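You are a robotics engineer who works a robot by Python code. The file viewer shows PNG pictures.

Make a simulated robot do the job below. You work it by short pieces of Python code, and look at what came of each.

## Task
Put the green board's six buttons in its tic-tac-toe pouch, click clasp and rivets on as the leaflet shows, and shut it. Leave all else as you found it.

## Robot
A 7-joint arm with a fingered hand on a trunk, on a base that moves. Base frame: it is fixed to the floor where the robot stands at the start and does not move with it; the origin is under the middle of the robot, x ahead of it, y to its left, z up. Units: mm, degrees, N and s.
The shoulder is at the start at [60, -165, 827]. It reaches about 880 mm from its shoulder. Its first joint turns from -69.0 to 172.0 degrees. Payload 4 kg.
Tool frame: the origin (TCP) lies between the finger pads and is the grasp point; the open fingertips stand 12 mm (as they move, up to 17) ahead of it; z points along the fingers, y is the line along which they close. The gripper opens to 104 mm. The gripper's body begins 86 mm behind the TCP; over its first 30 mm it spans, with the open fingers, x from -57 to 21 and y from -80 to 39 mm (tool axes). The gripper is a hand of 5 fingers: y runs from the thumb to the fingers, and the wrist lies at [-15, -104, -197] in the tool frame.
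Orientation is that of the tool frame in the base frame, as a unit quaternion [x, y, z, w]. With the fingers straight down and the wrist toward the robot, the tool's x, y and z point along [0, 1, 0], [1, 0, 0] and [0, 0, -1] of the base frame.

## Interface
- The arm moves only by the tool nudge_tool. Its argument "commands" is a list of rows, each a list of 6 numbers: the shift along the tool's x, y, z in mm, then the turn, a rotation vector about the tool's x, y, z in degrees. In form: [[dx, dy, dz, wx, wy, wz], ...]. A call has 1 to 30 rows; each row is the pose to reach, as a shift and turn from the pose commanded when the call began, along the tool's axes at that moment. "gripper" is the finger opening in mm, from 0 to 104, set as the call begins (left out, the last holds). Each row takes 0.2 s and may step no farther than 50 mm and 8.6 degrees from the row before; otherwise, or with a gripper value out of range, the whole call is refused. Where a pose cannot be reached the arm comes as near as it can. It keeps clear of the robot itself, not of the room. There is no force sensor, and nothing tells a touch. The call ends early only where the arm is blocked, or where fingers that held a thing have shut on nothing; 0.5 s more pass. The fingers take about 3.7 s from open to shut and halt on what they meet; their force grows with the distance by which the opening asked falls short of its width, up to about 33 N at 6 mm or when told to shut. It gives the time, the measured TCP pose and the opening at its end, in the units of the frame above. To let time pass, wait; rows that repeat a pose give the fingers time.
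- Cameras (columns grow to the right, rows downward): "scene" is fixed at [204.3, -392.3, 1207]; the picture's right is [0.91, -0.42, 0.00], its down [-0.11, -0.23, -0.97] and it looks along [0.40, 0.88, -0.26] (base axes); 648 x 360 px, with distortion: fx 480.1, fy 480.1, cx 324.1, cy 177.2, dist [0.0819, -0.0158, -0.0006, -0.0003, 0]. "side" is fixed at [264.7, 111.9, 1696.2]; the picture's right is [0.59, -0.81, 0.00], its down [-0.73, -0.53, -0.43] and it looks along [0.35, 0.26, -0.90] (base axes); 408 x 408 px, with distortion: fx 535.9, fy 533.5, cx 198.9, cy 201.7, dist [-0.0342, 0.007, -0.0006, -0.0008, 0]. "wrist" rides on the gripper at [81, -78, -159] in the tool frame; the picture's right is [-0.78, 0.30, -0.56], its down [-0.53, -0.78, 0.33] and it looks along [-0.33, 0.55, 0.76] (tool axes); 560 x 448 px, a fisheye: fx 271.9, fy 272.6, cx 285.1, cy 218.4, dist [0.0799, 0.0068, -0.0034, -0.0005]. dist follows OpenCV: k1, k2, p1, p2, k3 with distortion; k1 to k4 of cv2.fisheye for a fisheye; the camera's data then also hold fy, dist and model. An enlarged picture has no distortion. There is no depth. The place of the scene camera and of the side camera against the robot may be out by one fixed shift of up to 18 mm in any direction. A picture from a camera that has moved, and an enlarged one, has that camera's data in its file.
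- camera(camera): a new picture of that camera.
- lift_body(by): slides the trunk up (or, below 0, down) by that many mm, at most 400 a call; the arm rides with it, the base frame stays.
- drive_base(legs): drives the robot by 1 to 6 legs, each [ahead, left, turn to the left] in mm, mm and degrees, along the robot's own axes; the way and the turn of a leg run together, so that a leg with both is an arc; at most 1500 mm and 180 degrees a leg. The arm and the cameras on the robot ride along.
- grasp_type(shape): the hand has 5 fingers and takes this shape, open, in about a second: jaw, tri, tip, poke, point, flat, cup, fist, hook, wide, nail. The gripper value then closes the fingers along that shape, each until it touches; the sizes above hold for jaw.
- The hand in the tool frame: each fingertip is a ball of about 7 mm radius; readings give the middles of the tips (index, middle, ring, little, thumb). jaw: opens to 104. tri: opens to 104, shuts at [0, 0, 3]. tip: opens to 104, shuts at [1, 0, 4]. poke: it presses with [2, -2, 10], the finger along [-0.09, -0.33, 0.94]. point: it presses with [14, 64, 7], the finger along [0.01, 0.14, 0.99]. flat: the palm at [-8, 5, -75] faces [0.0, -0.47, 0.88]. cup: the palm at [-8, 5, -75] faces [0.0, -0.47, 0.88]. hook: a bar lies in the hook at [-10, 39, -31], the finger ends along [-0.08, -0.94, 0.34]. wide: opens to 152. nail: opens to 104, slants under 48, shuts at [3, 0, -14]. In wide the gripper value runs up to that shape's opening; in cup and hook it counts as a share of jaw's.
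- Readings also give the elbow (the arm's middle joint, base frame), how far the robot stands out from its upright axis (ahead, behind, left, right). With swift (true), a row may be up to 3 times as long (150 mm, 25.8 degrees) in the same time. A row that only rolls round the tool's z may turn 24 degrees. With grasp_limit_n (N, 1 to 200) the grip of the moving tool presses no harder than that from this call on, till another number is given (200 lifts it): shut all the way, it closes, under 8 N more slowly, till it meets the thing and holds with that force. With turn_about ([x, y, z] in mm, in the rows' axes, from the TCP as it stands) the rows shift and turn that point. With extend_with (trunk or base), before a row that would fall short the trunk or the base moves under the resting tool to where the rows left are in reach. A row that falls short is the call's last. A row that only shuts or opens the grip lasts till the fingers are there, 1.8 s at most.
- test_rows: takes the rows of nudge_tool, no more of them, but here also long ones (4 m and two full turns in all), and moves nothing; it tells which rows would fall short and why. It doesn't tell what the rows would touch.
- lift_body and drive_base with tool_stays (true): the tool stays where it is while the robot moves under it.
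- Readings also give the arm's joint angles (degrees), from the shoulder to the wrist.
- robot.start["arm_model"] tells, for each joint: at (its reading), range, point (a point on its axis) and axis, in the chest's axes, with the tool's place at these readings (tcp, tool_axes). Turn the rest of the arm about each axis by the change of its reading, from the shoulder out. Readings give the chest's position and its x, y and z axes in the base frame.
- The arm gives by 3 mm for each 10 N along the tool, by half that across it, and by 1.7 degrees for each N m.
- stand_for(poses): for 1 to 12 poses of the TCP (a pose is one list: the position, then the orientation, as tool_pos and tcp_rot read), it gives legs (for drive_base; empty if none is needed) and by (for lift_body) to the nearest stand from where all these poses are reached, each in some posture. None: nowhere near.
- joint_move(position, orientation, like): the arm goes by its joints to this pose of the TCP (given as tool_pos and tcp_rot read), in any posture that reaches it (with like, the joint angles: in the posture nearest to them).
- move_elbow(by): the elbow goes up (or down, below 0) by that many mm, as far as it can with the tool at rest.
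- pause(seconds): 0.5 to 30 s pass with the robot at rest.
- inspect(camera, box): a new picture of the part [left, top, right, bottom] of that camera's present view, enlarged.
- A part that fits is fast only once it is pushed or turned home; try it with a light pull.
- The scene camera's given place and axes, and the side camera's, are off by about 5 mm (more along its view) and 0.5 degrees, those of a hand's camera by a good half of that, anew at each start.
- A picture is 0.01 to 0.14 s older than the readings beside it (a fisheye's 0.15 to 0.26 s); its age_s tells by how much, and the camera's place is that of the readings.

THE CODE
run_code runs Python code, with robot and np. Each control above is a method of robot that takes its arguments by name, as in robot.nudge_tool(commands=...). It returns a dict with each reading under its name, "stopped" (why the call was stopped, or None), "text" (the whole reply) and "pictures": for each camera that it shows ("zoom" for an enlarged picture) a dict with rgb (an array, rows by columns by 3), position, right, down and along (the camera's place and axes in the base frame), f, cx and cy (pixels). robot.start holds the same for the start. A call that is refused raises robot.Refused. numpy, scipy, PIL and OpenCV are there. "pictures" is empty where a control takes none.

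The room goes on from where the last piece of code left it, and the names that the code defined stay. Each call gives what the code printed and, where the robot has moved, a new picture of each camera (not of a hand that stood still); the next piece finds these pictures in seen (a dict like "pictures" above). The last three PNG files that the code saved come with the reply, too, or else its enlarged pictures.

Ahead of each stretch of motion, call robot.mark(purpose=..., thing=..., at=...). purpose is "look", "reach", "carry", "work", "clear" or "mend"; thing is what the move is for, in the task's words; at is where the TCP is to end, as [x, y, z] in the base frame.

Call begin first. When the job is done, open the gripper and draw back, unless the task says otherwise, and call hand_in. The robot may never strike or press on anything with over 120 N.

Request:
begin()

```text
The code runs in /workdir/runs/start0.
clock: 0.0
tool_pos: [188.0, 250.6, 961.4]
tcp_rot: [0.706, 0.708, 0.0, 0.0]
grip_width: 103.5
shape: jaw
fingertips: [[5.7, 58.3, 2.7], [-11.3, 59.0, 3.3], [-28.7, 58.7, 0.2], [-43.5, 57.5, -17.7], [0.2, -58.9, 2.6]]
joint angles: [146.5, -17.9, -60.5, 83.2, 107.2, -114.1, 109.6]
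elbow: [229.3, -43.5, 1097.8]
trunk travel left (down, up): [-322.0, 588.0]
robot x, y, heading: [0.9, 2.1, -0.1]
stands out: [309.0, 240.0, 284.0, 240.0]
chest position: [0.4, -0.6, 827.0]
chest axes: [[1.0, 0.0, -0.001], [0.0, 1.0, -0.0003], [0.001, 0.0003, 1.0]]
at 0 s; pictures: scene, wrist, side
```

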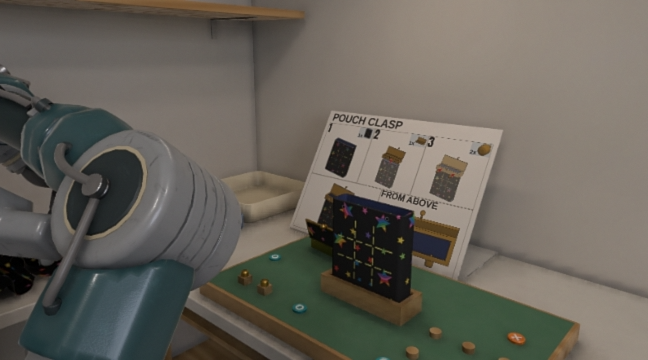

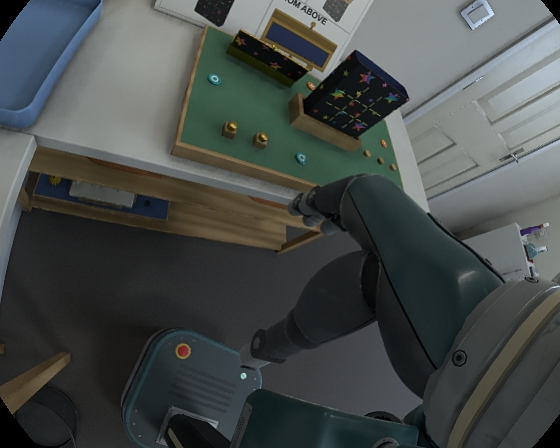

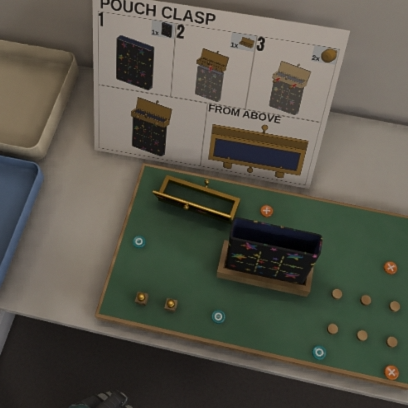

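```python
from PIL import Image
import cv2
print(robot.start.keys())
print(robot.start['arm_model'])
for k,v in robot.start['pictures'].items():
    print(k,{a:b for a,b in v.items() if a!='rgb'})
def zoom(cam,box,name=None):
    r=robot.inspect(camera=cam,box=box)
    p=r['pictures']['zoom']
    if name: Image.fromarray(p['rgb']).save(name)
    return p
z1=zoom('side',[85,0,355,200],'a.png')
z2=zoom('side',[140,150,260,240],'b.png')
z3=zoom('scene',[280,100,520,290],'c.png')
print({a:b for a,b in z1.items() if a!='rgb'},z1['rgb'].shape)
```

```text
dict_keys(['stopped', 'text', 'clock', 'tool_pos', 'tcp_rot', 'grip_width', 'shape', 'fingertips', 'joint angles', 'elbow', 'trunk travel left (down, up)', 'robot x, y, heading', 'stands out', 'chest position', 'chest axes', 'pictures', 'arm_model'])
{'at': [146.51, -17.91, -60.53, 83.16, 107.24, -114.1, 109.64], 'range': [[-66.0, 170.0], [-23.0, 147.0], [-147.0, 147.0], [2.0, 144.0], [-164.0, 164.0], [-115.0, 115.0], [-172.0, 172.0]], 'point': [[59.1, -95.2, -0.1], [59.1, -165.2, -0.1], [112.6, -133.9, 80.9], [226.2, -44.2, 270.9], [187.6, 47.9, 301.1], [80.6, 234.9, 332.0], [113.7, 235.0, 288.1]], 'axis': [[0.0, -1.0, -0.0003], [0.8346, 0.0002, -0.5509], [0.5242, 0.3074, 0.7942], [-0.6433, -0.4682, 0.6058], [-0.4917, 0.8591, 0.1419], [0.7512, 0.3361, 0.5681], [0.6028, 0.0015, -0.7979]], 'slides': [False, False, False, False, False, False, False], 'tcp': [185.3, 250.2, 134.9], 'tool_axes': [[-0.001, 1.0, 0.0012], [1.0, 0.001, 0.0012], [0.0012, 0.0012, -1.0]]}
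scene {'position': array([ 204.3, -392.3, 1207. ]), 'right': array([ 0.9095, -0.4156,  0.    ]), 'down': array([-0.1072, -0.2346, -0.9662]), 'along': array([ 0.4015,  0.8788, -0.2579]), 'f': 480.1, 'cx': 324.1, 'cy': 177.2, 'fy': 480.1, 'dist': array([ 0.0819, -0.0158, -0.0006, -0.0003,  0.    ]), 'model': 'radial', 'age_s': 0.092}
wrist {'position': array([ 109.8,  332.2, 1120.3]), 'right': array([ 0.2977, -0.7754,  0.5569]), 'down': array([-0.777 , -0.5357, -0.3305]), 'along': array([ 0.5546, -0.3344, -0.7619]), 'f': 271.9, 'cx': 285.1, 'cy': 218.4, 'fy': 272.6, 'dist': array([ 0.0799,  0.0068, -0.0034, -0.0005]), 'model': 'fisheye', 'age_s': 0.259}
side {'position': array([ 264.7,  111.9, 1696.2]), 'right': array([ 0.5919, -0.806 ,  0.    ]), 'down': array([-0.7264, -0.5334, -0.4335]), 'along': array([ 0.3494,  0.2565, -0.9012]), 'f': 535.9, 'cx': 198.9, 'cy': 201.7, 'fy': 533.5, 'dist': array([-0.0342,  0.007 , -0.0006, -0.0008,  0.    ]), 'model': 'radial', 'age_s': 0.091}
{'position': array([ 264.7,  111.9, 1696.2]), 'right': array([ 0.5919, -0.806 ,  0.    ]), 'down': array([-0.7264, -0.5334, -0.4335]), 'along': array([ 0.3494,  0.2565, -0.9012]), 'f': 804.4, 'cx': 171.7, 'cy': 319.0, 'age_s': 0.091} (408, 408, 3)
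at 0 s; pictures: a.png, b.png, c.png
```

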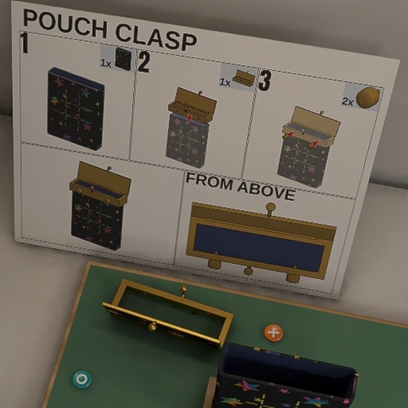

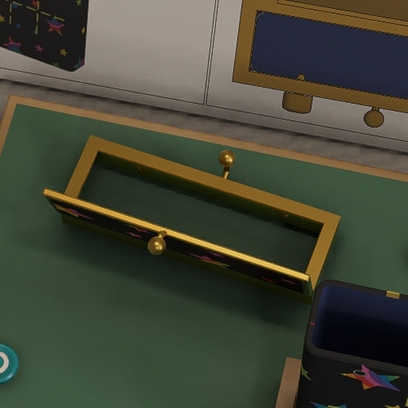

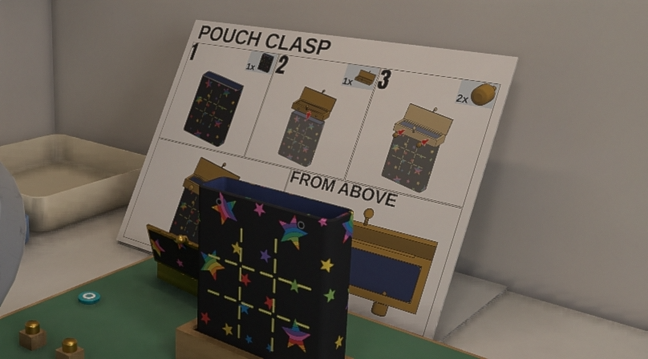

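```python
def zoomup(cam,box,name=None,s=2):
    p=zoom(cam,box)
    if name:
        im=Image.fromarray(p['rgb']); im.resize((im.width*s,im.height*s),Image.LANCZOS).save(name)
    return p
zoomup('side',[175,35,250,110],'a.png')
zoomup('side',[255,45,330,120],'b.png')
zoomup('side',[200,95,315,190],'c.png');
```

```text
at 0 s; pictures: a.png, b.png, c.png
```

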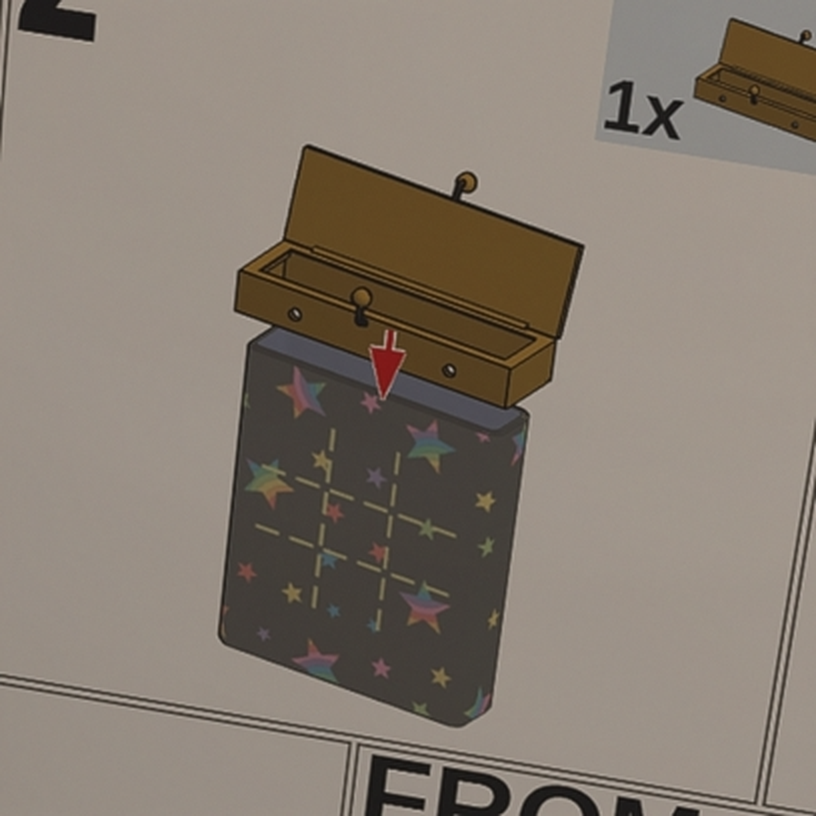

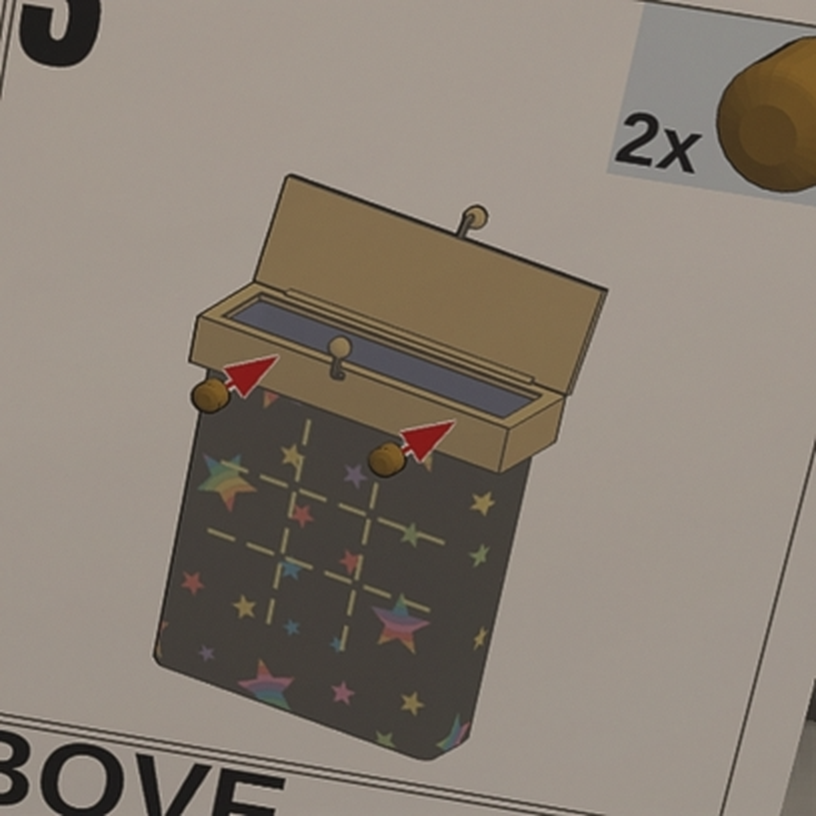

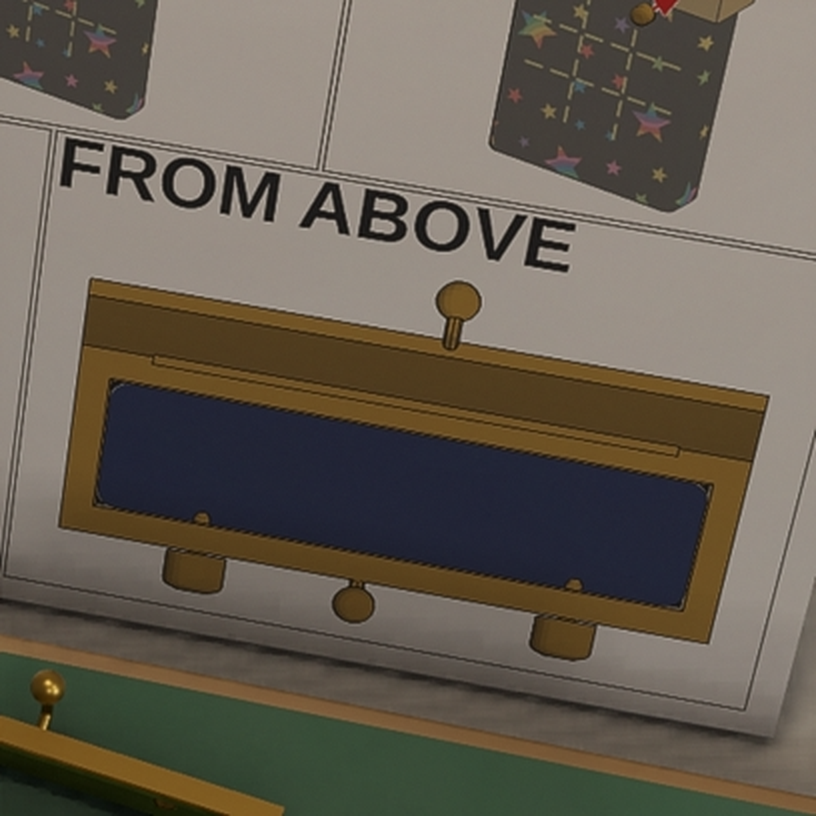

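```python
zoomup('side',[115,90,185,160],'a.png')
zoomup('scene',[415,140,515,205],'b.png')
zoomup('scene',[300,185,440,330],'c.png');
```

```text
at 0 s; pictures: a.png, b.png, c.png
```

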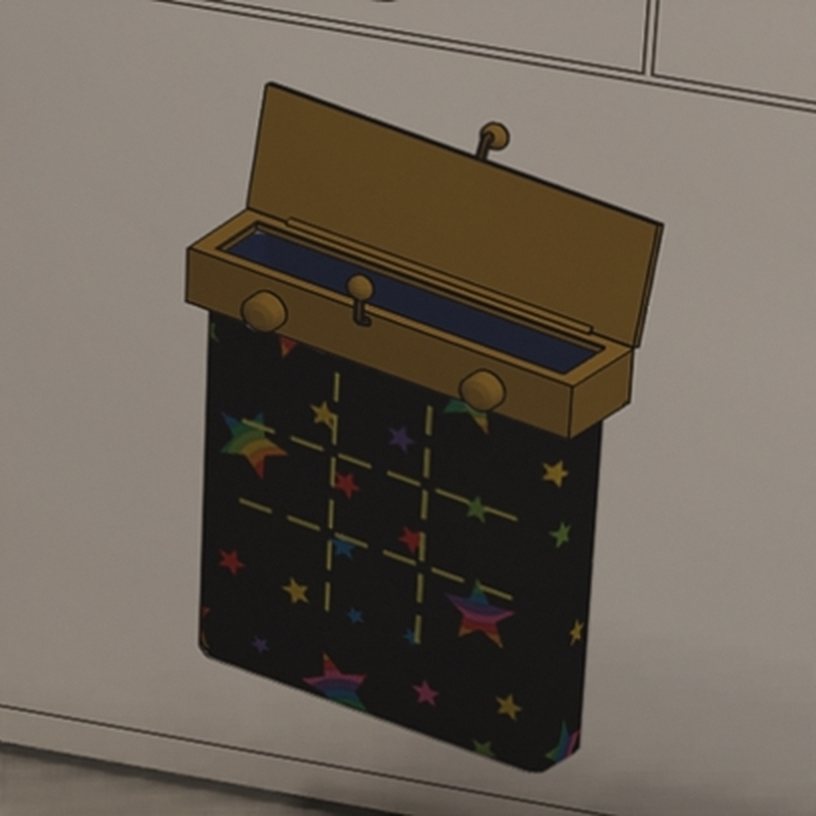

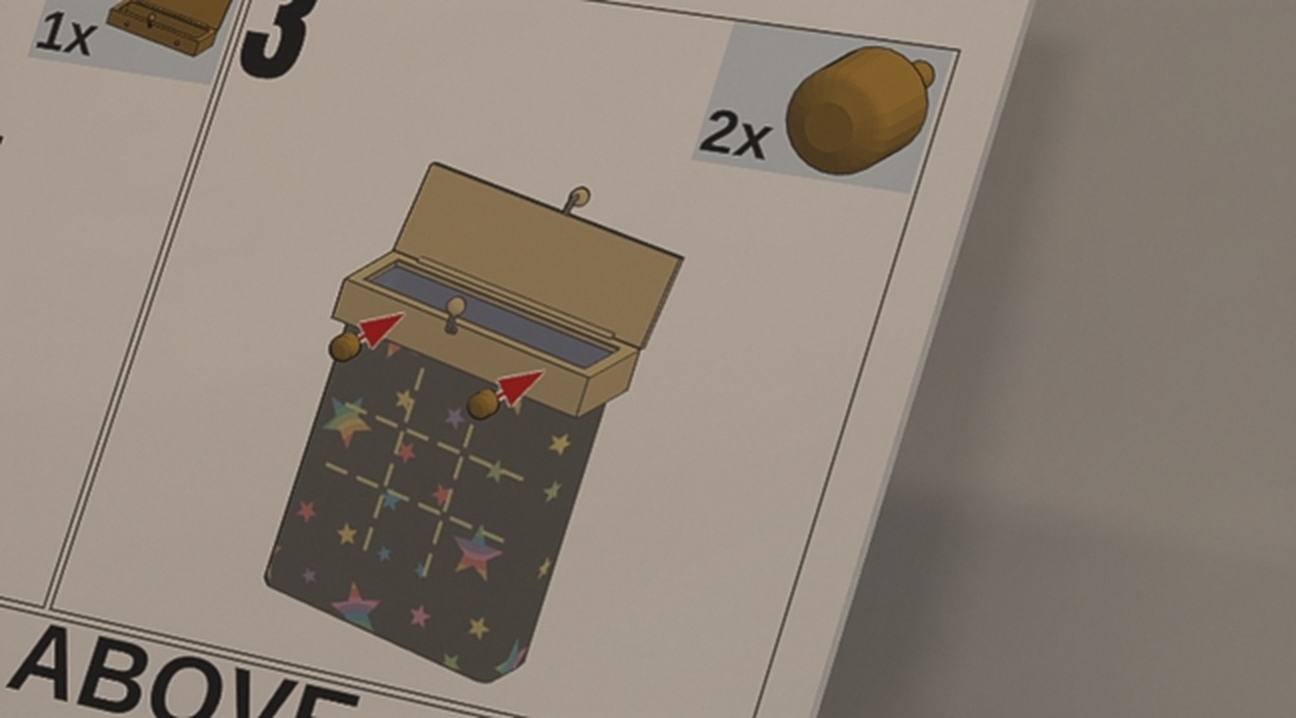

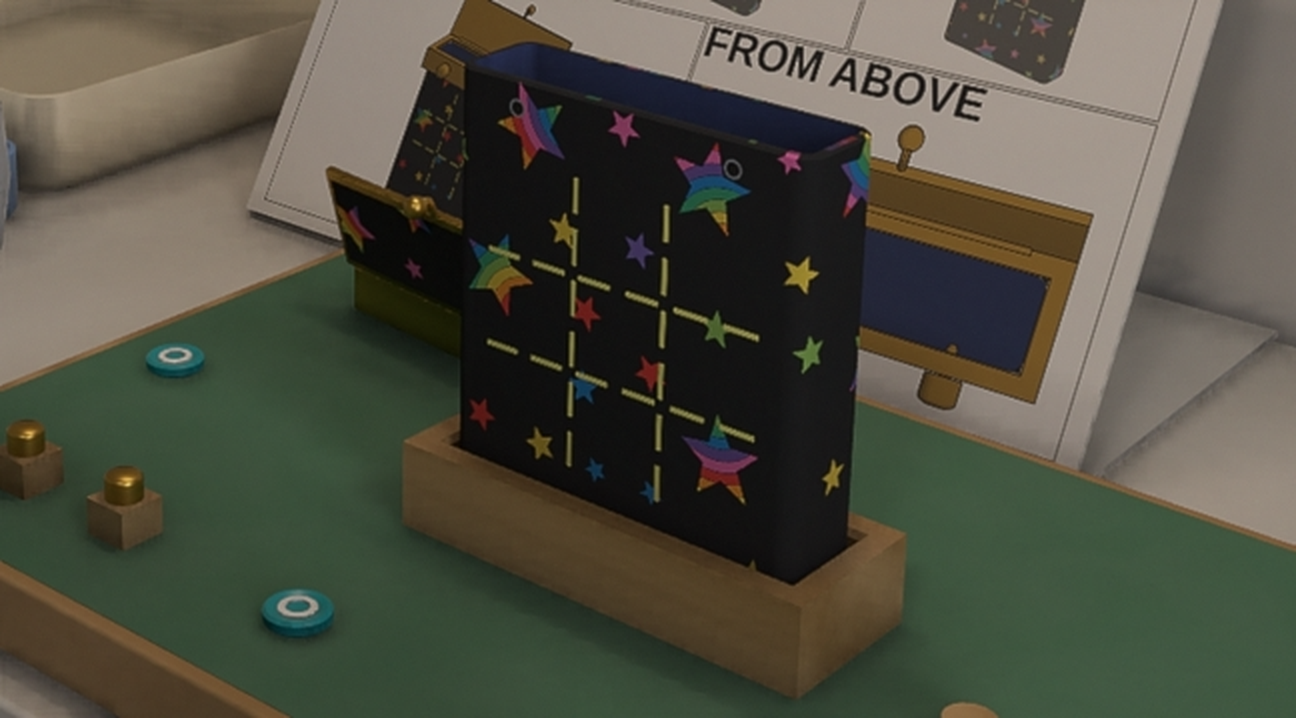

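```python
zoomup('side',[122,270,190,338],'a.png')
zoomup('scene',[215,245,323,320],'b.png')
zoomup('side',[280,250,408,390],'c.png');
```

```text
at 0 s; pictures: a.png, b.png, c.png
```

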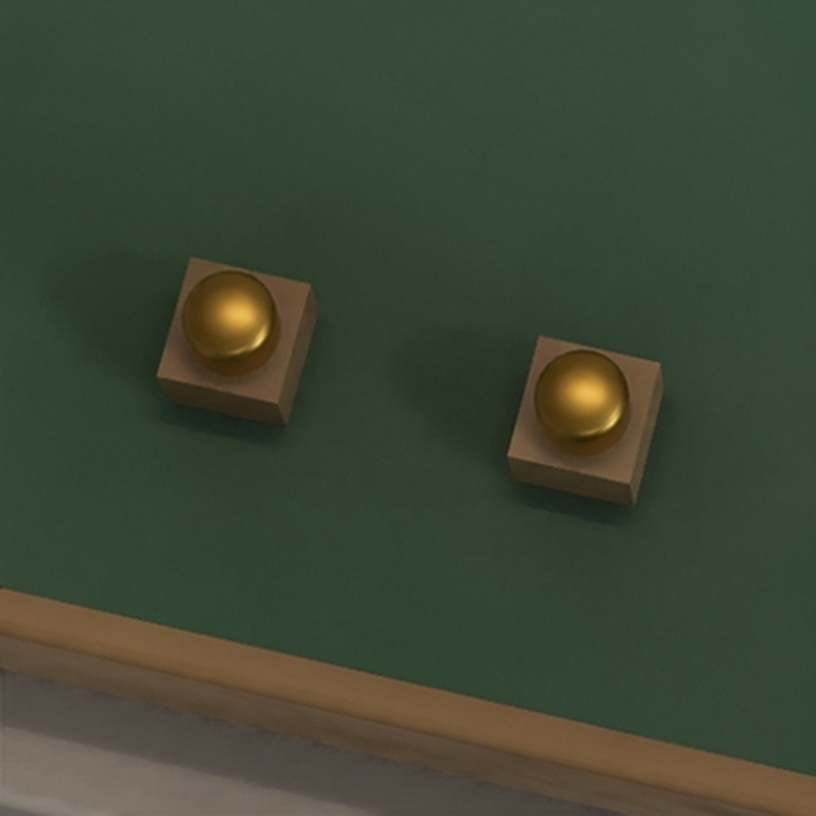

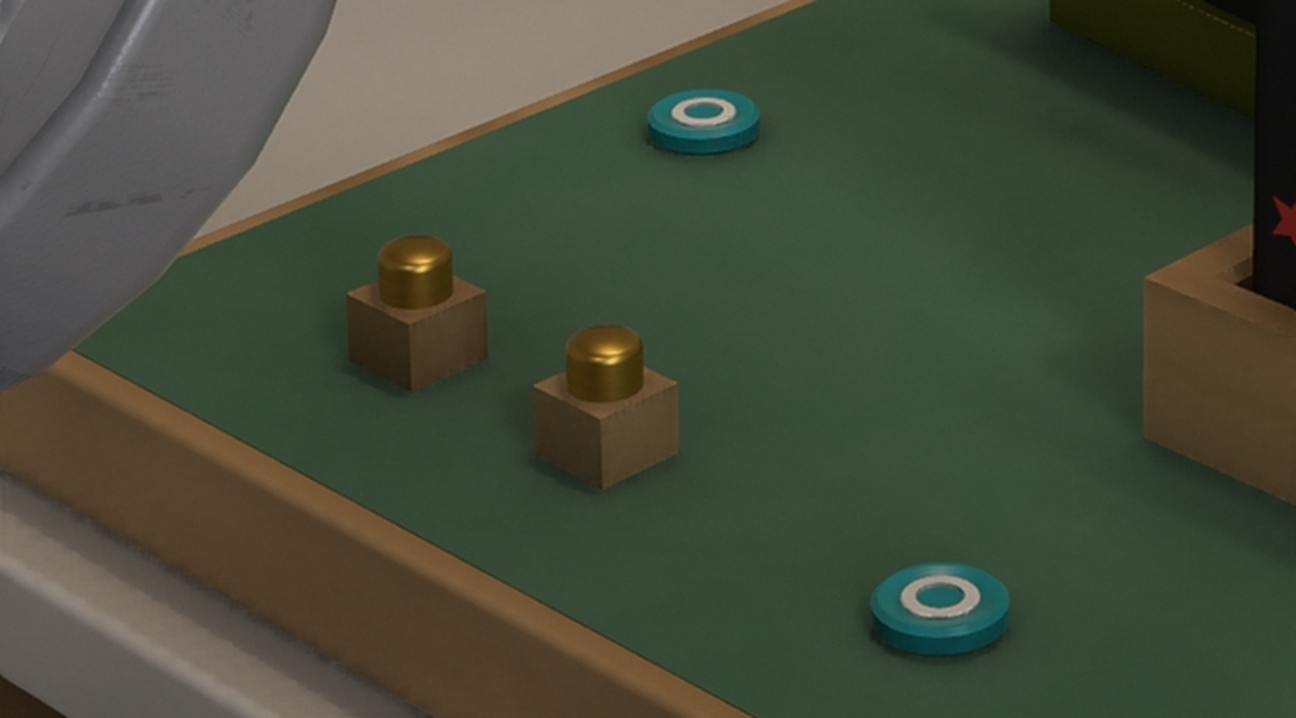

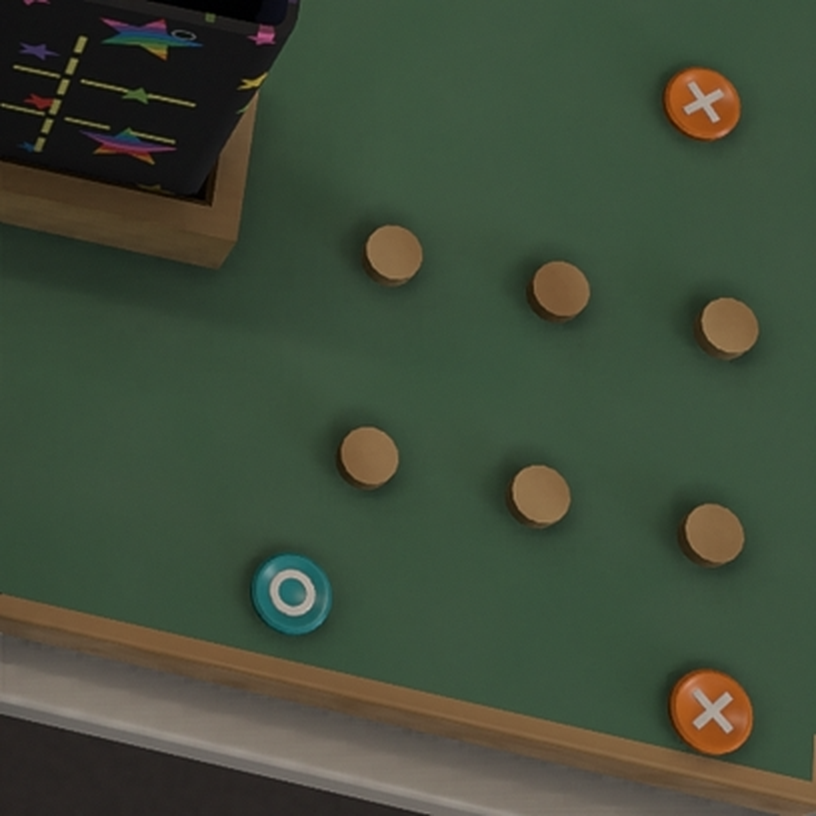

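```python
from scipy.spatial.transform import Rotation as Rot
from scipy.optimize import least_squares
np.set_printoptions(precision=2,suppress=True,linewidth=150)
def Kof(p): return np.array([[p['f'],0,p['cx']],[0,p.get('fy',p['f']),p['cy']],[0,0,1.]])
def Rc(p):
    M=np.array([p['right'],p['down'],p['along']],float).T
    U,S,Vt=np.linalg.svd(M); return U@Vt
def camdir(p,uv):
    uv=np.array(uv,float).reshape(-1,1,2)
    m=p.get('model')
    if m=='fisheye': n=cv2.fisheye.undistortPoints(uv,Kof(p),np.array(p['dist'],float))
    elif m=='radial': n=cv2.undistortPoints(uv,Kof(p),np.array(p['dist'],float))
    else: n=cv2.undistortPoints(uv,Kof(p),None)
    d=np.c_[n.reshape(-1,2),np.ones(len(n))]; d/=np.linalg.norm(d,axis=1)[:,None]
    return d
def ray(p,uv): return np.array(p['position'],float),(Rc(p)@camdir(p,uv)[0])
def proj(p,P):
    P=np.array(P,float).reshape(-1,3); c=(P-p['position'])@Rc(p)
    m=p.get('model')
    if m=='fisheye': uv,_=cv2.fisheye.projectPoints(c.reshape(-1,1,3),np.zeros(3),np.zeros(3),Kof(p),np.array(p['dist'],float))
    else: uv,_=cv2.projectPoints(c,np.zeros(3),np.zeros(3),Kof(p),np.array(p['dist'],float) if m else None)
    return uv.reshape(-1,2)
def tri(rays):
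    A=np.zeros((3,3));b=np.zeros(3)
    for o,d in rays:
        M=np.eye(3)-np.outer(d,d);A+=M;b+=M@o
    P=np.linalg.solve(A,b)
    return P,[round(float(np.linalg.norm(np.cross(P-o,d))),1) for o,d in rays]
def onz(p,uv,z):
    o,d=ray(p,uv); return o+d*(z-o[2])/d[2]
S0=robot.start['pictures']
obs={'t1':[(275,257),(139,241),(214,79)],'t2':[(299,308),(218,316),(301,157)],'o2':[(516,338),(390,268),(383,143)],'r1':[(245,273),(142,296),(232,126)],'r2':[(265,282),(171,303),(263,138)]}
for k,v in obs.items():
    rs=[ray(S0[c],u) for c,u in zip(['scene','side','wrist'],v)]
    print(k,tri(rs),tri(rs[:2]),tri(rs[1:]))
zoomup('wrist',[190,10,420,194],'a.png')
zoomup('wrist',[210,10,330,106],'b.png')
zoomup('wrist',[270,160,370,240],'c.png');
```

```text
t1 (array([472.2 , 403.4 , 827.48]), [5.4, 8.3, 3.7]) (array([471.08, 397.34, 833.09]), [6.1, 6.1]) (array([481.99, 405.61, 815.55]), [3.5, 3.5])
t2 (array([446.32, 214.69, 828.34]), [5.7, 6.9, 2.1]) (array([445.34, 211.74, 831.98]), [6.0, 6.0]) (array([454.48, 212.6 , 819.29]), [1.0, 1.0])
o2 (array([686.64,  26.44, 828.44]), [6.0, 6.8, 1.3]) (array([685.09,  25.27, 830.81]), [6.3, 6.3]) (array([695.71,  21.76, 822.65]), [0.8, 0.8])
r1 (array([396.14, 333.77, 841.14]), [5.7, 8.4, 3.9]) (array([395.62, 328.06, 847.21]), [6.2, 6.2]) (array([405.8 , 334.62, 826.71]), [2.4, 2.4])
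r2 (array([415.39, 287.43, 841.55]), [5.2, 7.4, 3.8]) (array([414.98, 283.02, 847.53]), [5.4, 5.4]) (array([424.31, 286.8 , 828.28]), [1.0, 1.0])
at 0 s; pictures: a.png, b.png, c.png
```

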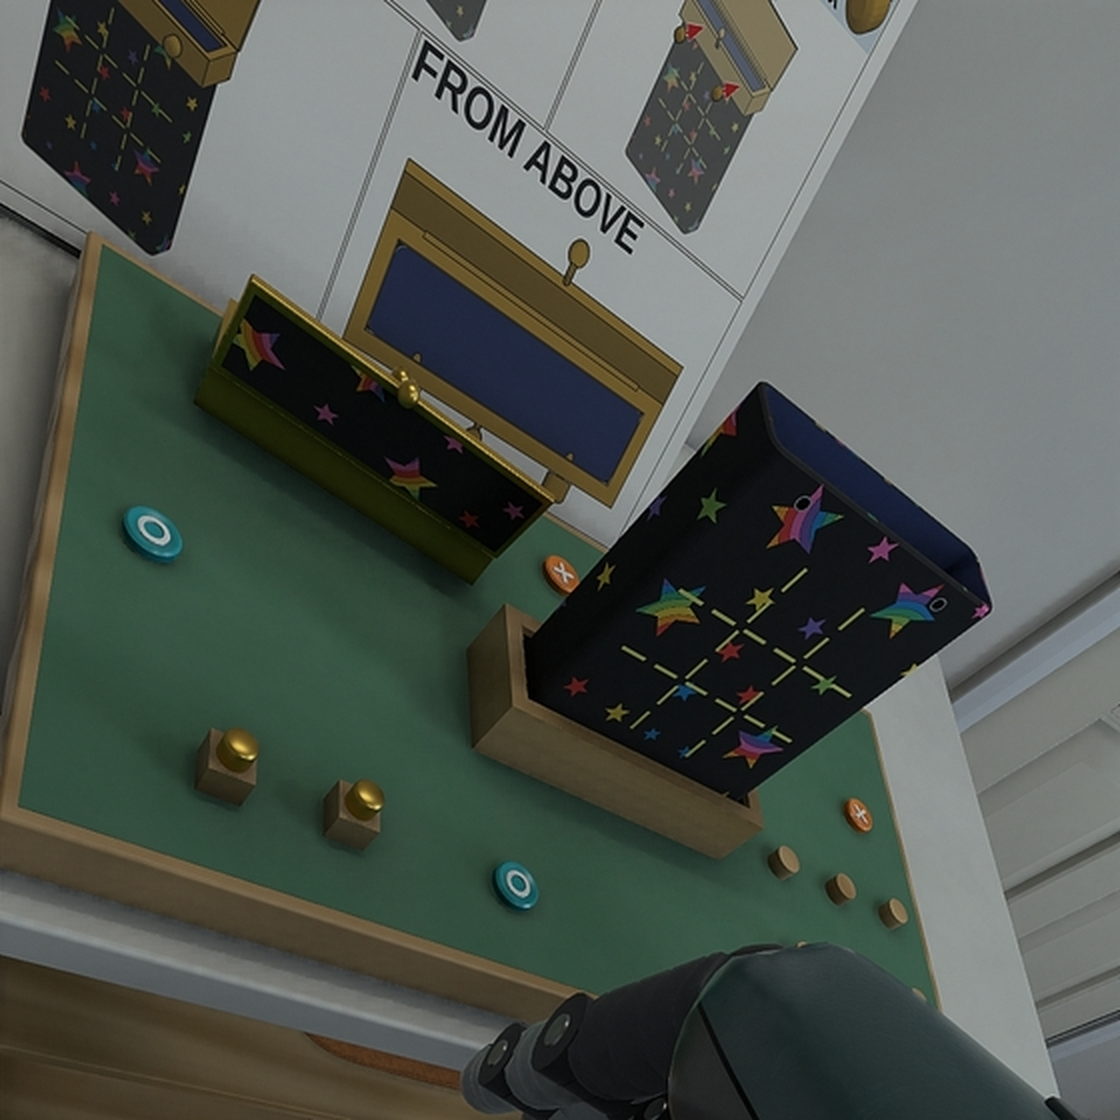

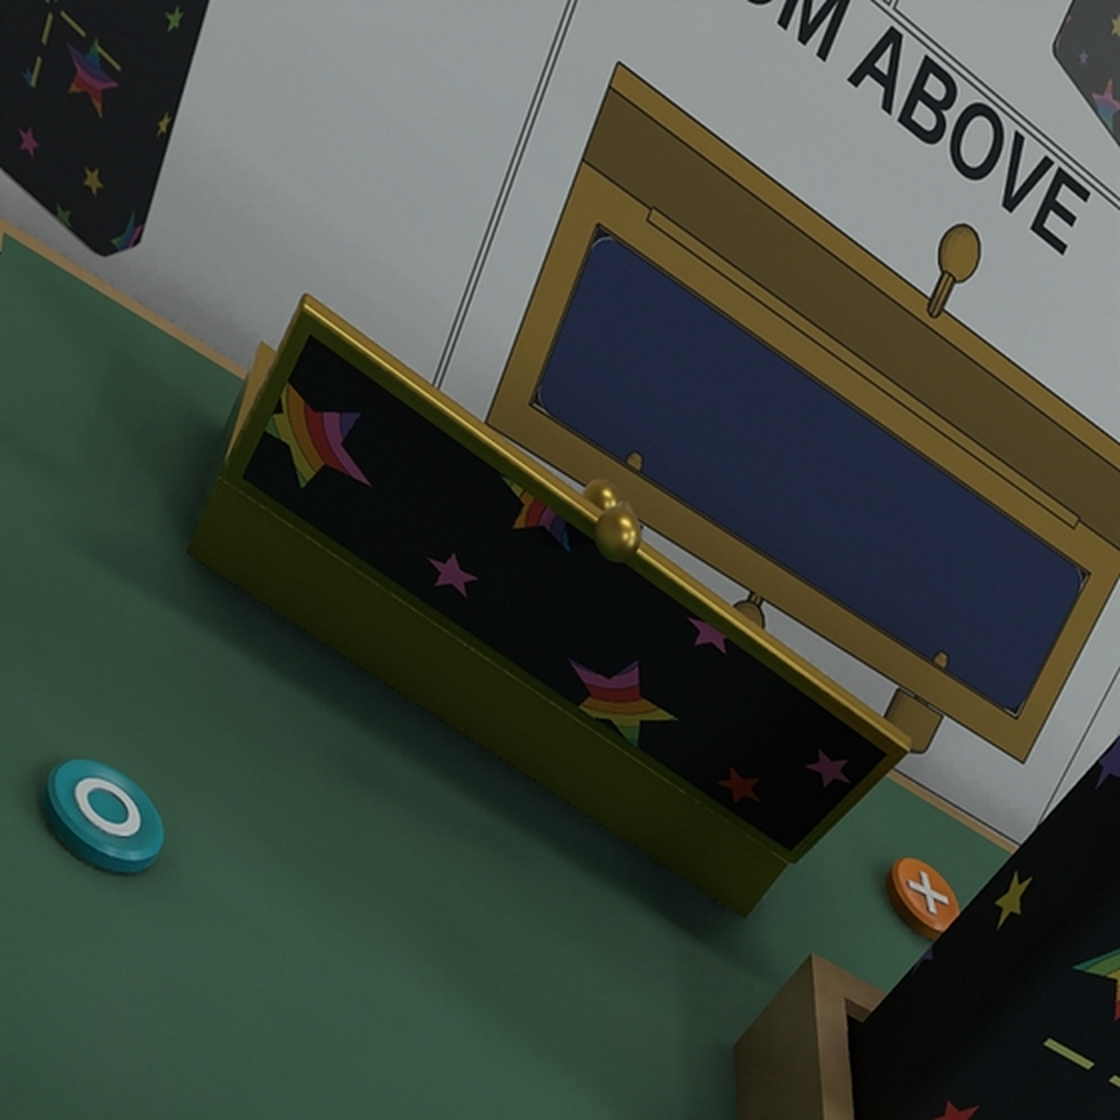

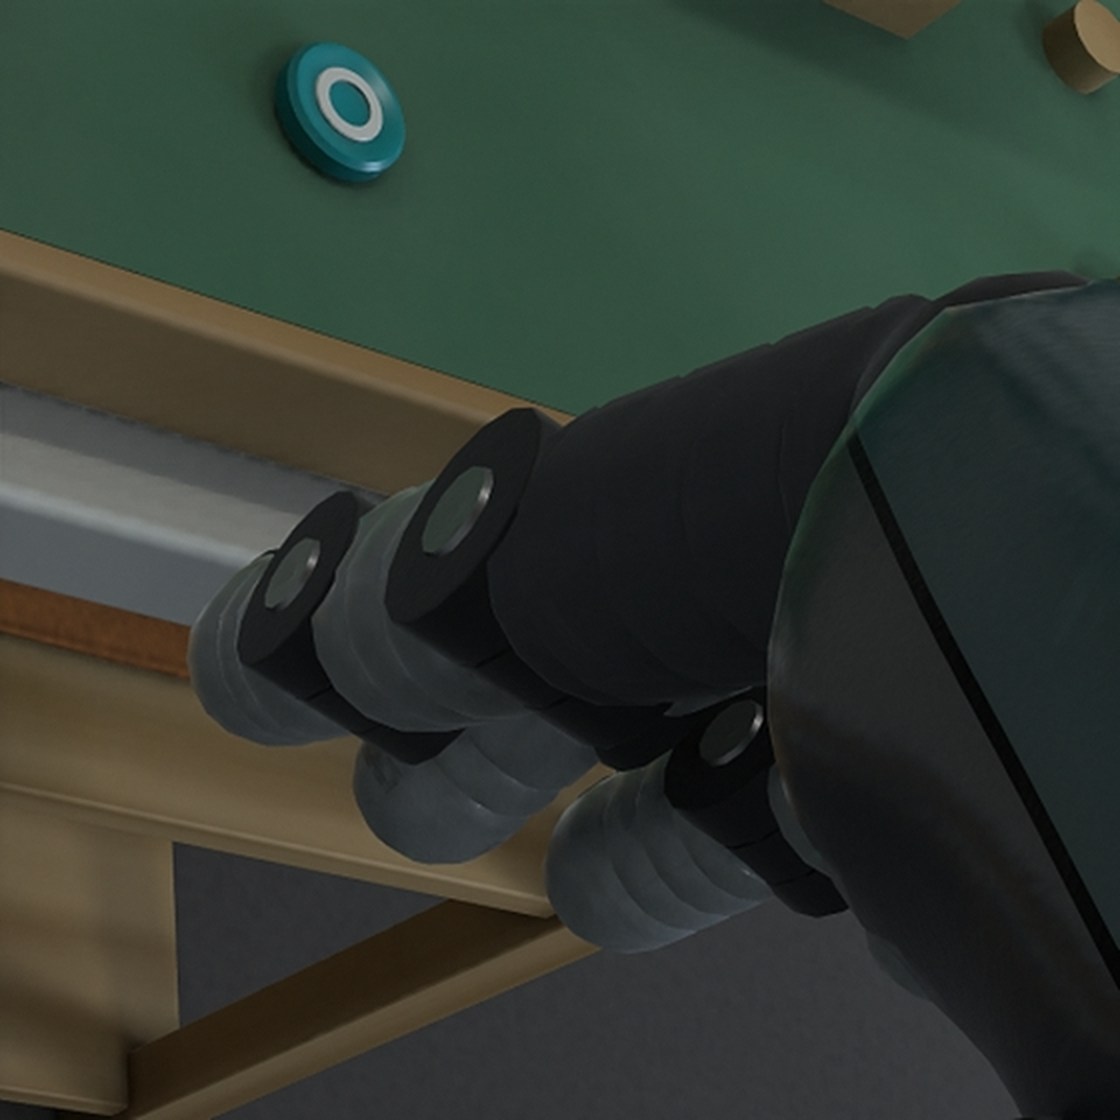

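```python
from PIL import ImageDraw
state={'last':robot.start}
SH={}  # shots
def cur(cam):
    return robot.camera(camera=cam)['pictures'][cam]
def zat(cam,uv,h):
    W,H={'scene':(648,360),'side':(408,408),'wrist':(560,448)}[cam]
    hx=h*W/H if cam=='scene' else h
    l=int(round(np.clip(uv[0]-hx,0,W-2*hx)));t=int(round(np.clip(uv[1]-h,0,H-2*h)))
    r=robot.inspect(camera=cam,box=[l,t,int(l+2*hx),int(t+2*h)])
    p=r['pictures']['zoom'];p['cam']=cam
    return p
def show(p,name,s=2,pts=None,grid=0,gamma=None,crop=None,lines=None):
    a=p['rgb']
    if gamma: a=(255*(a/255.)**gamma).astype(np.uint8)
    im=Image.fromarray(a); im=im.resize((int(im.width*s),int(im.height*s)),Image.BICUBIC); d=ImageDraw.Draw(im)
    f=lambda u:((u[0]+.5)*s-.5,(u[1]+.5)*s-.5)
    if pts is not None:
        for u in pts:
            x,y=f(u);d.line([x-5,y,x+5,y],fill='red');d.line([x,y-5,x,y+5],fill='red')
    if lines is not None:
        for L in lines: d.line([f(u) for u in L],fill=(0,255,255))
    if crop: im=im.crop([int(c*s) for c in crop])
    if name: im.save(name)
    return im
r=robot.inspect(camera='wrist',box=[190,10,420,194]);print(r['text']);print(r.keys());print({a:b for a,b in r['pictures']['zoom'].items() if a!='rgb'})
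PA=zat('side',(272,255),55);PB=zat('scene',(372,260),70);PC=zat('wrist',(350,103),62)
show(PA,'a.png',2.5,gamma=.7);show(PB,'b.png',2.5,gamma=.7,crop=[130,0,520,360]);show(PC,'c.png',2,gamma=.7);
```

```text
1.95 times; it has an f, cx and cy of its own
dict_keys(['stopped', 'text', '1.95 times; it has an f, cx and cy of its own', 'pictures'])
{'position': array([ 109.8,  332.2, 1120.3]), 'right': array([ 0.3 , -0.78,  0.56]), 'down': array([-0.78, -0.54, -0.33]), 'along': array([ 0.55, -0.33, -0.76]), 'f': 529.3, 'cx': 225.9, 'cy': 560.8, 'age_s': 0.259}
at 0 s; pictures: a.png, b.png, c.png
```

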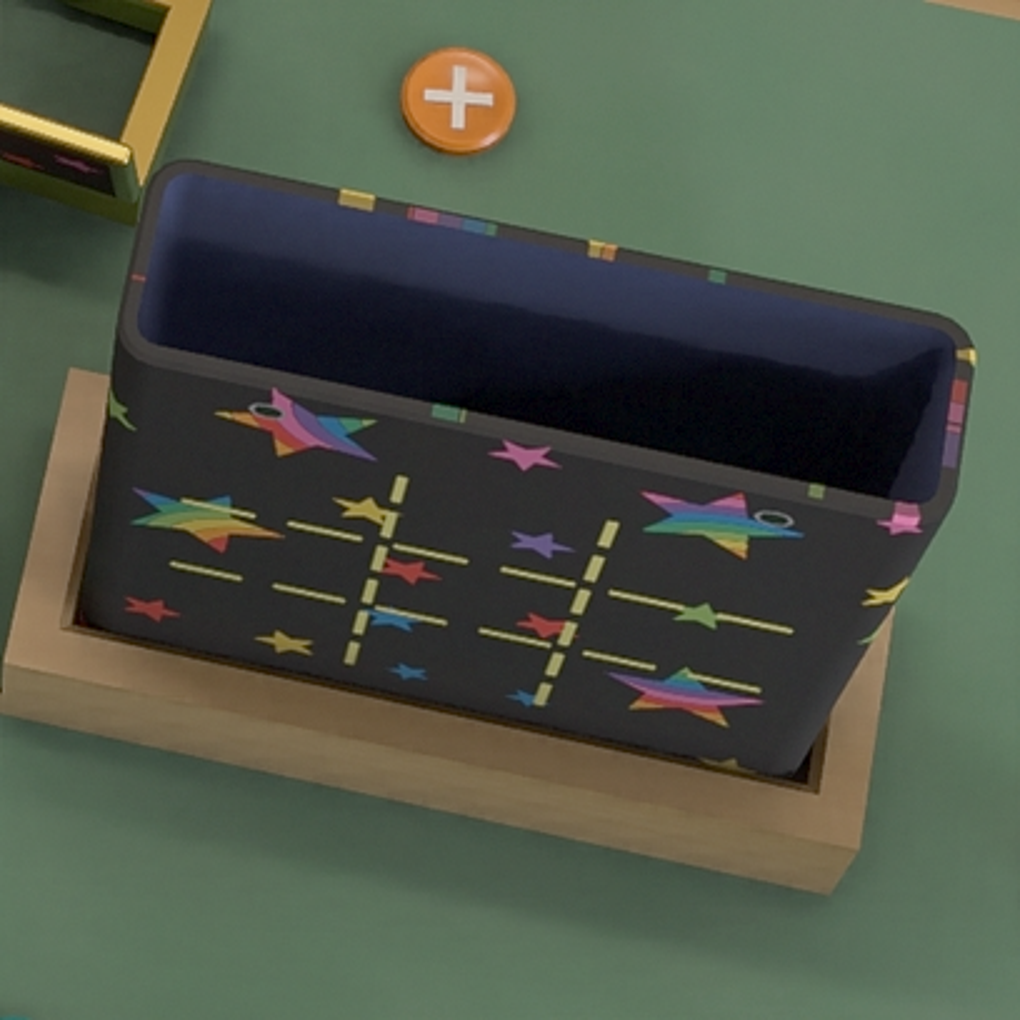

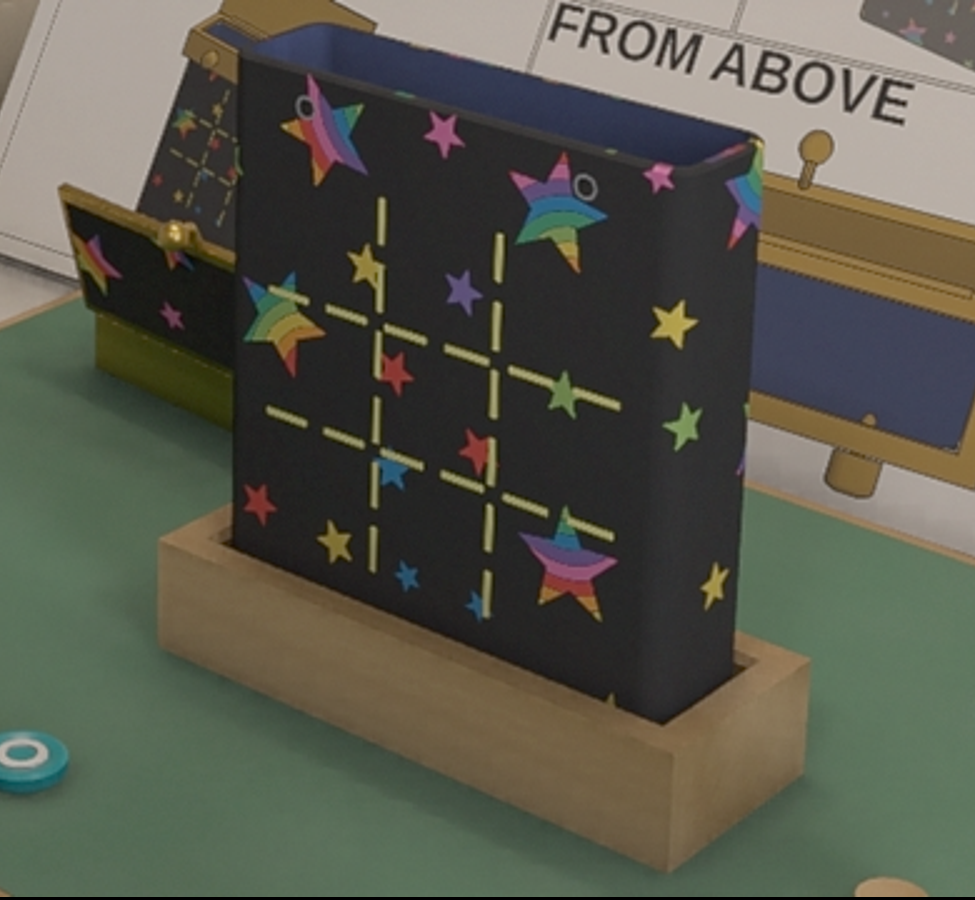

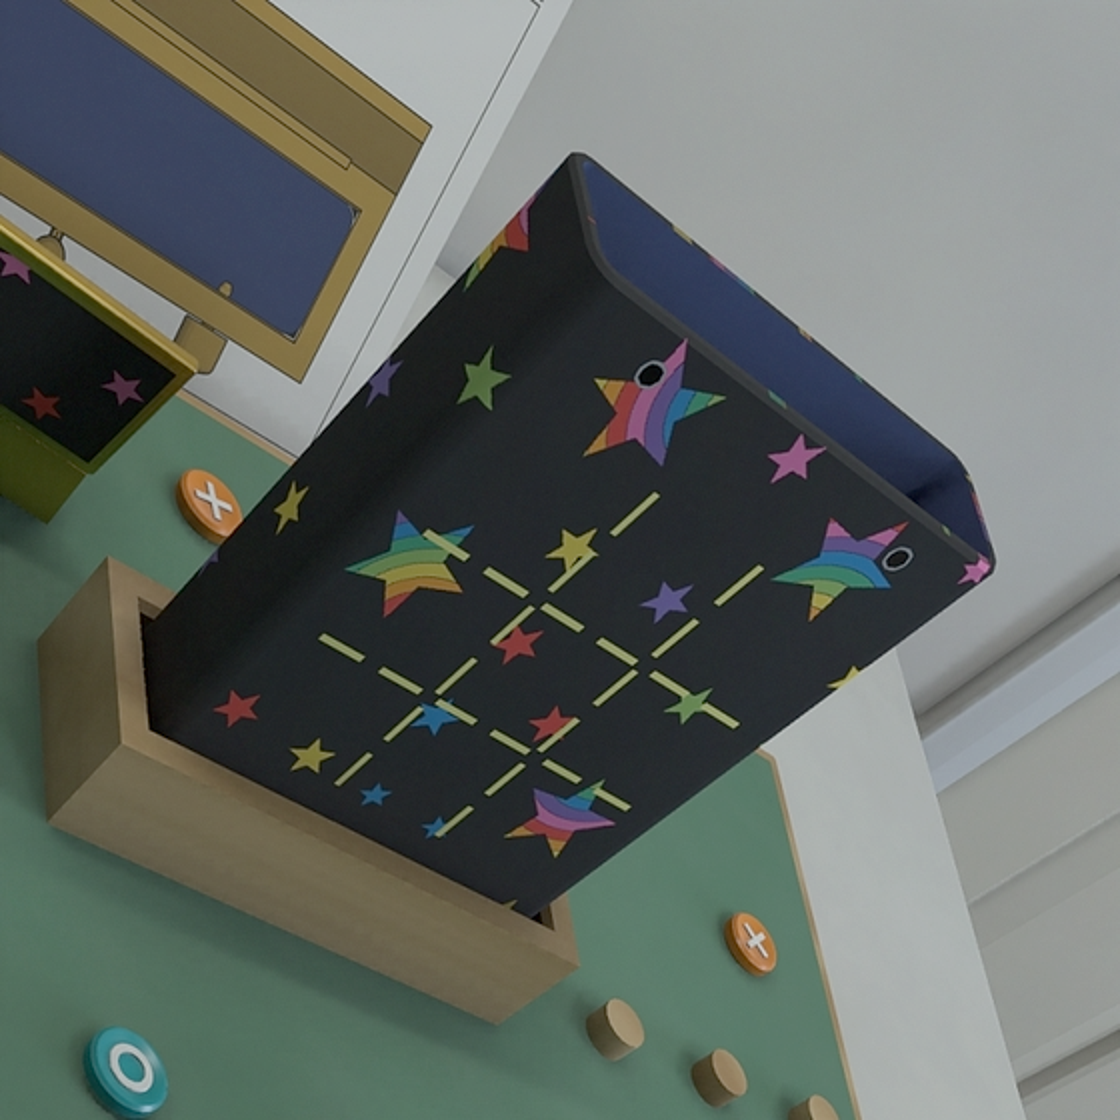

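```python
OBS=[]  # (name, cam, shot, pic-without-rgb, uv, sigma_px)
POSE={0:(np.array(robot.start['tool_pos'],float),Rot.from_quat(robot.start['tcp_rot']))}
shot=0
def blob(p,uv,tol=38,rad=40):
    a=cv2.GaussianBlur(p['rgb'],(0,0),.7).astype(float);x,y=int(round(uv[0])),int(round(uv[1]))
    c=a[y,x]; m=(np.linalg.norm(a-c,axis=2)<tol).astype(np.uint8)
    n,l=cv2.connectedComponents(m); ys,xs=np.nonzero(l==l[y,x])
    k=np.hypot(xs-x,ys-y)<rad
    return np.array([xs[k].mean(),ys[k].mean()])
def add(p,d,s=1,off=(0,0),sig=.6,auto=()):
    for k,u in d.items():
        uv=(np.array(u,float)+.5)/s-.5+np.array(off)
        if k in auto:
            v=blob(p,uv)
            if np.linalg.norm(v-uv)<1.5: uv=v
            else: print('auto far',k,v-uv)
        OBS.append((k,p['cam'],p.get('shot',shot),{a:b for a,b in p.items() if a!='rgb'},uv,sig))
ST=('pink','purple','redL','yelB','blueB')
add(PA,dict(holeL=(266,411),holeR=(773,518),pink=(525,456),purple=(541,544),redL=(152,609),yelB=(286,642),blueB=(408,672),FLt=(4,662),BLt=(70,369),FRt=(859,849),FRb=(830,894)),2.5,auto=ST)
add(PB,dict(holeL=(304,106),holeR=(585,187),pink=(443,133),purple=(463,292),redL=(259,502),yelB=(335,542),blueB=(407,576),FLt=(159,540),FLb=(160,647),FRt=(671,752),FRb=(669,873),BRt=(810,659),BRb=(804,773)),2.5,off=(130,0),auto=ST)
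add(PC,dict(holeL=(650,374),holeR=(897,558),pink=(796,460),purple=(667,601),redL=(238,708),yelB=(312,757),blueB=(375,795),FLt=(122,743),FLb=(49,821),BLt=(108,557),BLb=(38,640),FRt=(578,966),FRb=(497,1024)),2,auto=ST)
def whitemark(p,uv0=None,rad=None):
    a=p['rgb'].astype(float);H,W=a.shape[:2]
    if uv0 is None: uv0=(W/2,H/2)
    rad=rad or H*.25
    yy,xx=np.mgrid[:H,:W]; near=np.hypot(xx-uv0[0],yy-uv0[1])<rad
    mn=cv2.GaussianBlur(a.min(2),(0,0),.7); top=np.percentile(mn[near],99.7)
    m=(mn>top*.72)&near
    n,l,st,ce=cv2.connectedComponentsWithStats(m.astype(np.uint8))
    c=[i for i in range(1,n) if st[i,4]>25]
    i=min(c,key=lambda i:np.linalg.norm(ce[i]-uv0))
    pts=np.argwhere(l==i)[:,::-1].astype(np.int32)
    M=cv2.moments(cv2.convexHull(pts)); return np.array([M['m10']/M['m00'],M['m01']/M['m00']])
def base2zoom(cam,p,uv):
    d=camdir(S0[cam],uv)[0]; return np.array([d[0]/d[2]*p['f']+p['cx'],d[1]/d[2]*p['f']+p['cy']])
def tile(p,uv,h=50,s=2):
    im=show(p,None,s,pts=[uv],gamma=.7); return im.crop([int((uv[0]-h)*s),int((uv[1]-h)*s),int((uv[0]+h)*s),int((uv[1]+h)*s)])
def montage(ts,name,n=5):
    w,h=ts[0].size; M=Image.new('RGB',(w*min(n,len(ts)),h*((len(ts)+n-1)//n)))
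    for i,t in enumerate(ts): M.paste(t,(w*(i%n),h*(i//n)))
    M.save(name)
B={'side':dict(t1=(139,241),t2=(218,316),t3=(319,352),o1=(266,211),o2=(390,268),o3=(391,372)),'scene':dict(t1=(275,257),t2=(299,308),o2=(516,338)),'wrist':dict(t1=(214,79),t2=(301,157),o2=(383,143),o1=(311,86))}
ts=[]
for cam,d in B.items():
    for k,u in d.items():
        p=zat(cam,u,{'side':34,'scene':30,'wrist':38}[cam]); u0=base2zoom(cam,p,u); v=whitemark(p,u0,35); add(p,{k:v}); ts.append(tile(p,v))
montage(ts,'a.png')
PD=zat('side',(190,190),60);PE=zat('side',(125,300),40)
show(PD,'b.png',2.5,gamma=.7);show(PE,'c.png',2.5,gamma=.7);
```

```text
at 0 s; pictures: a.png, b.png, c.png
```

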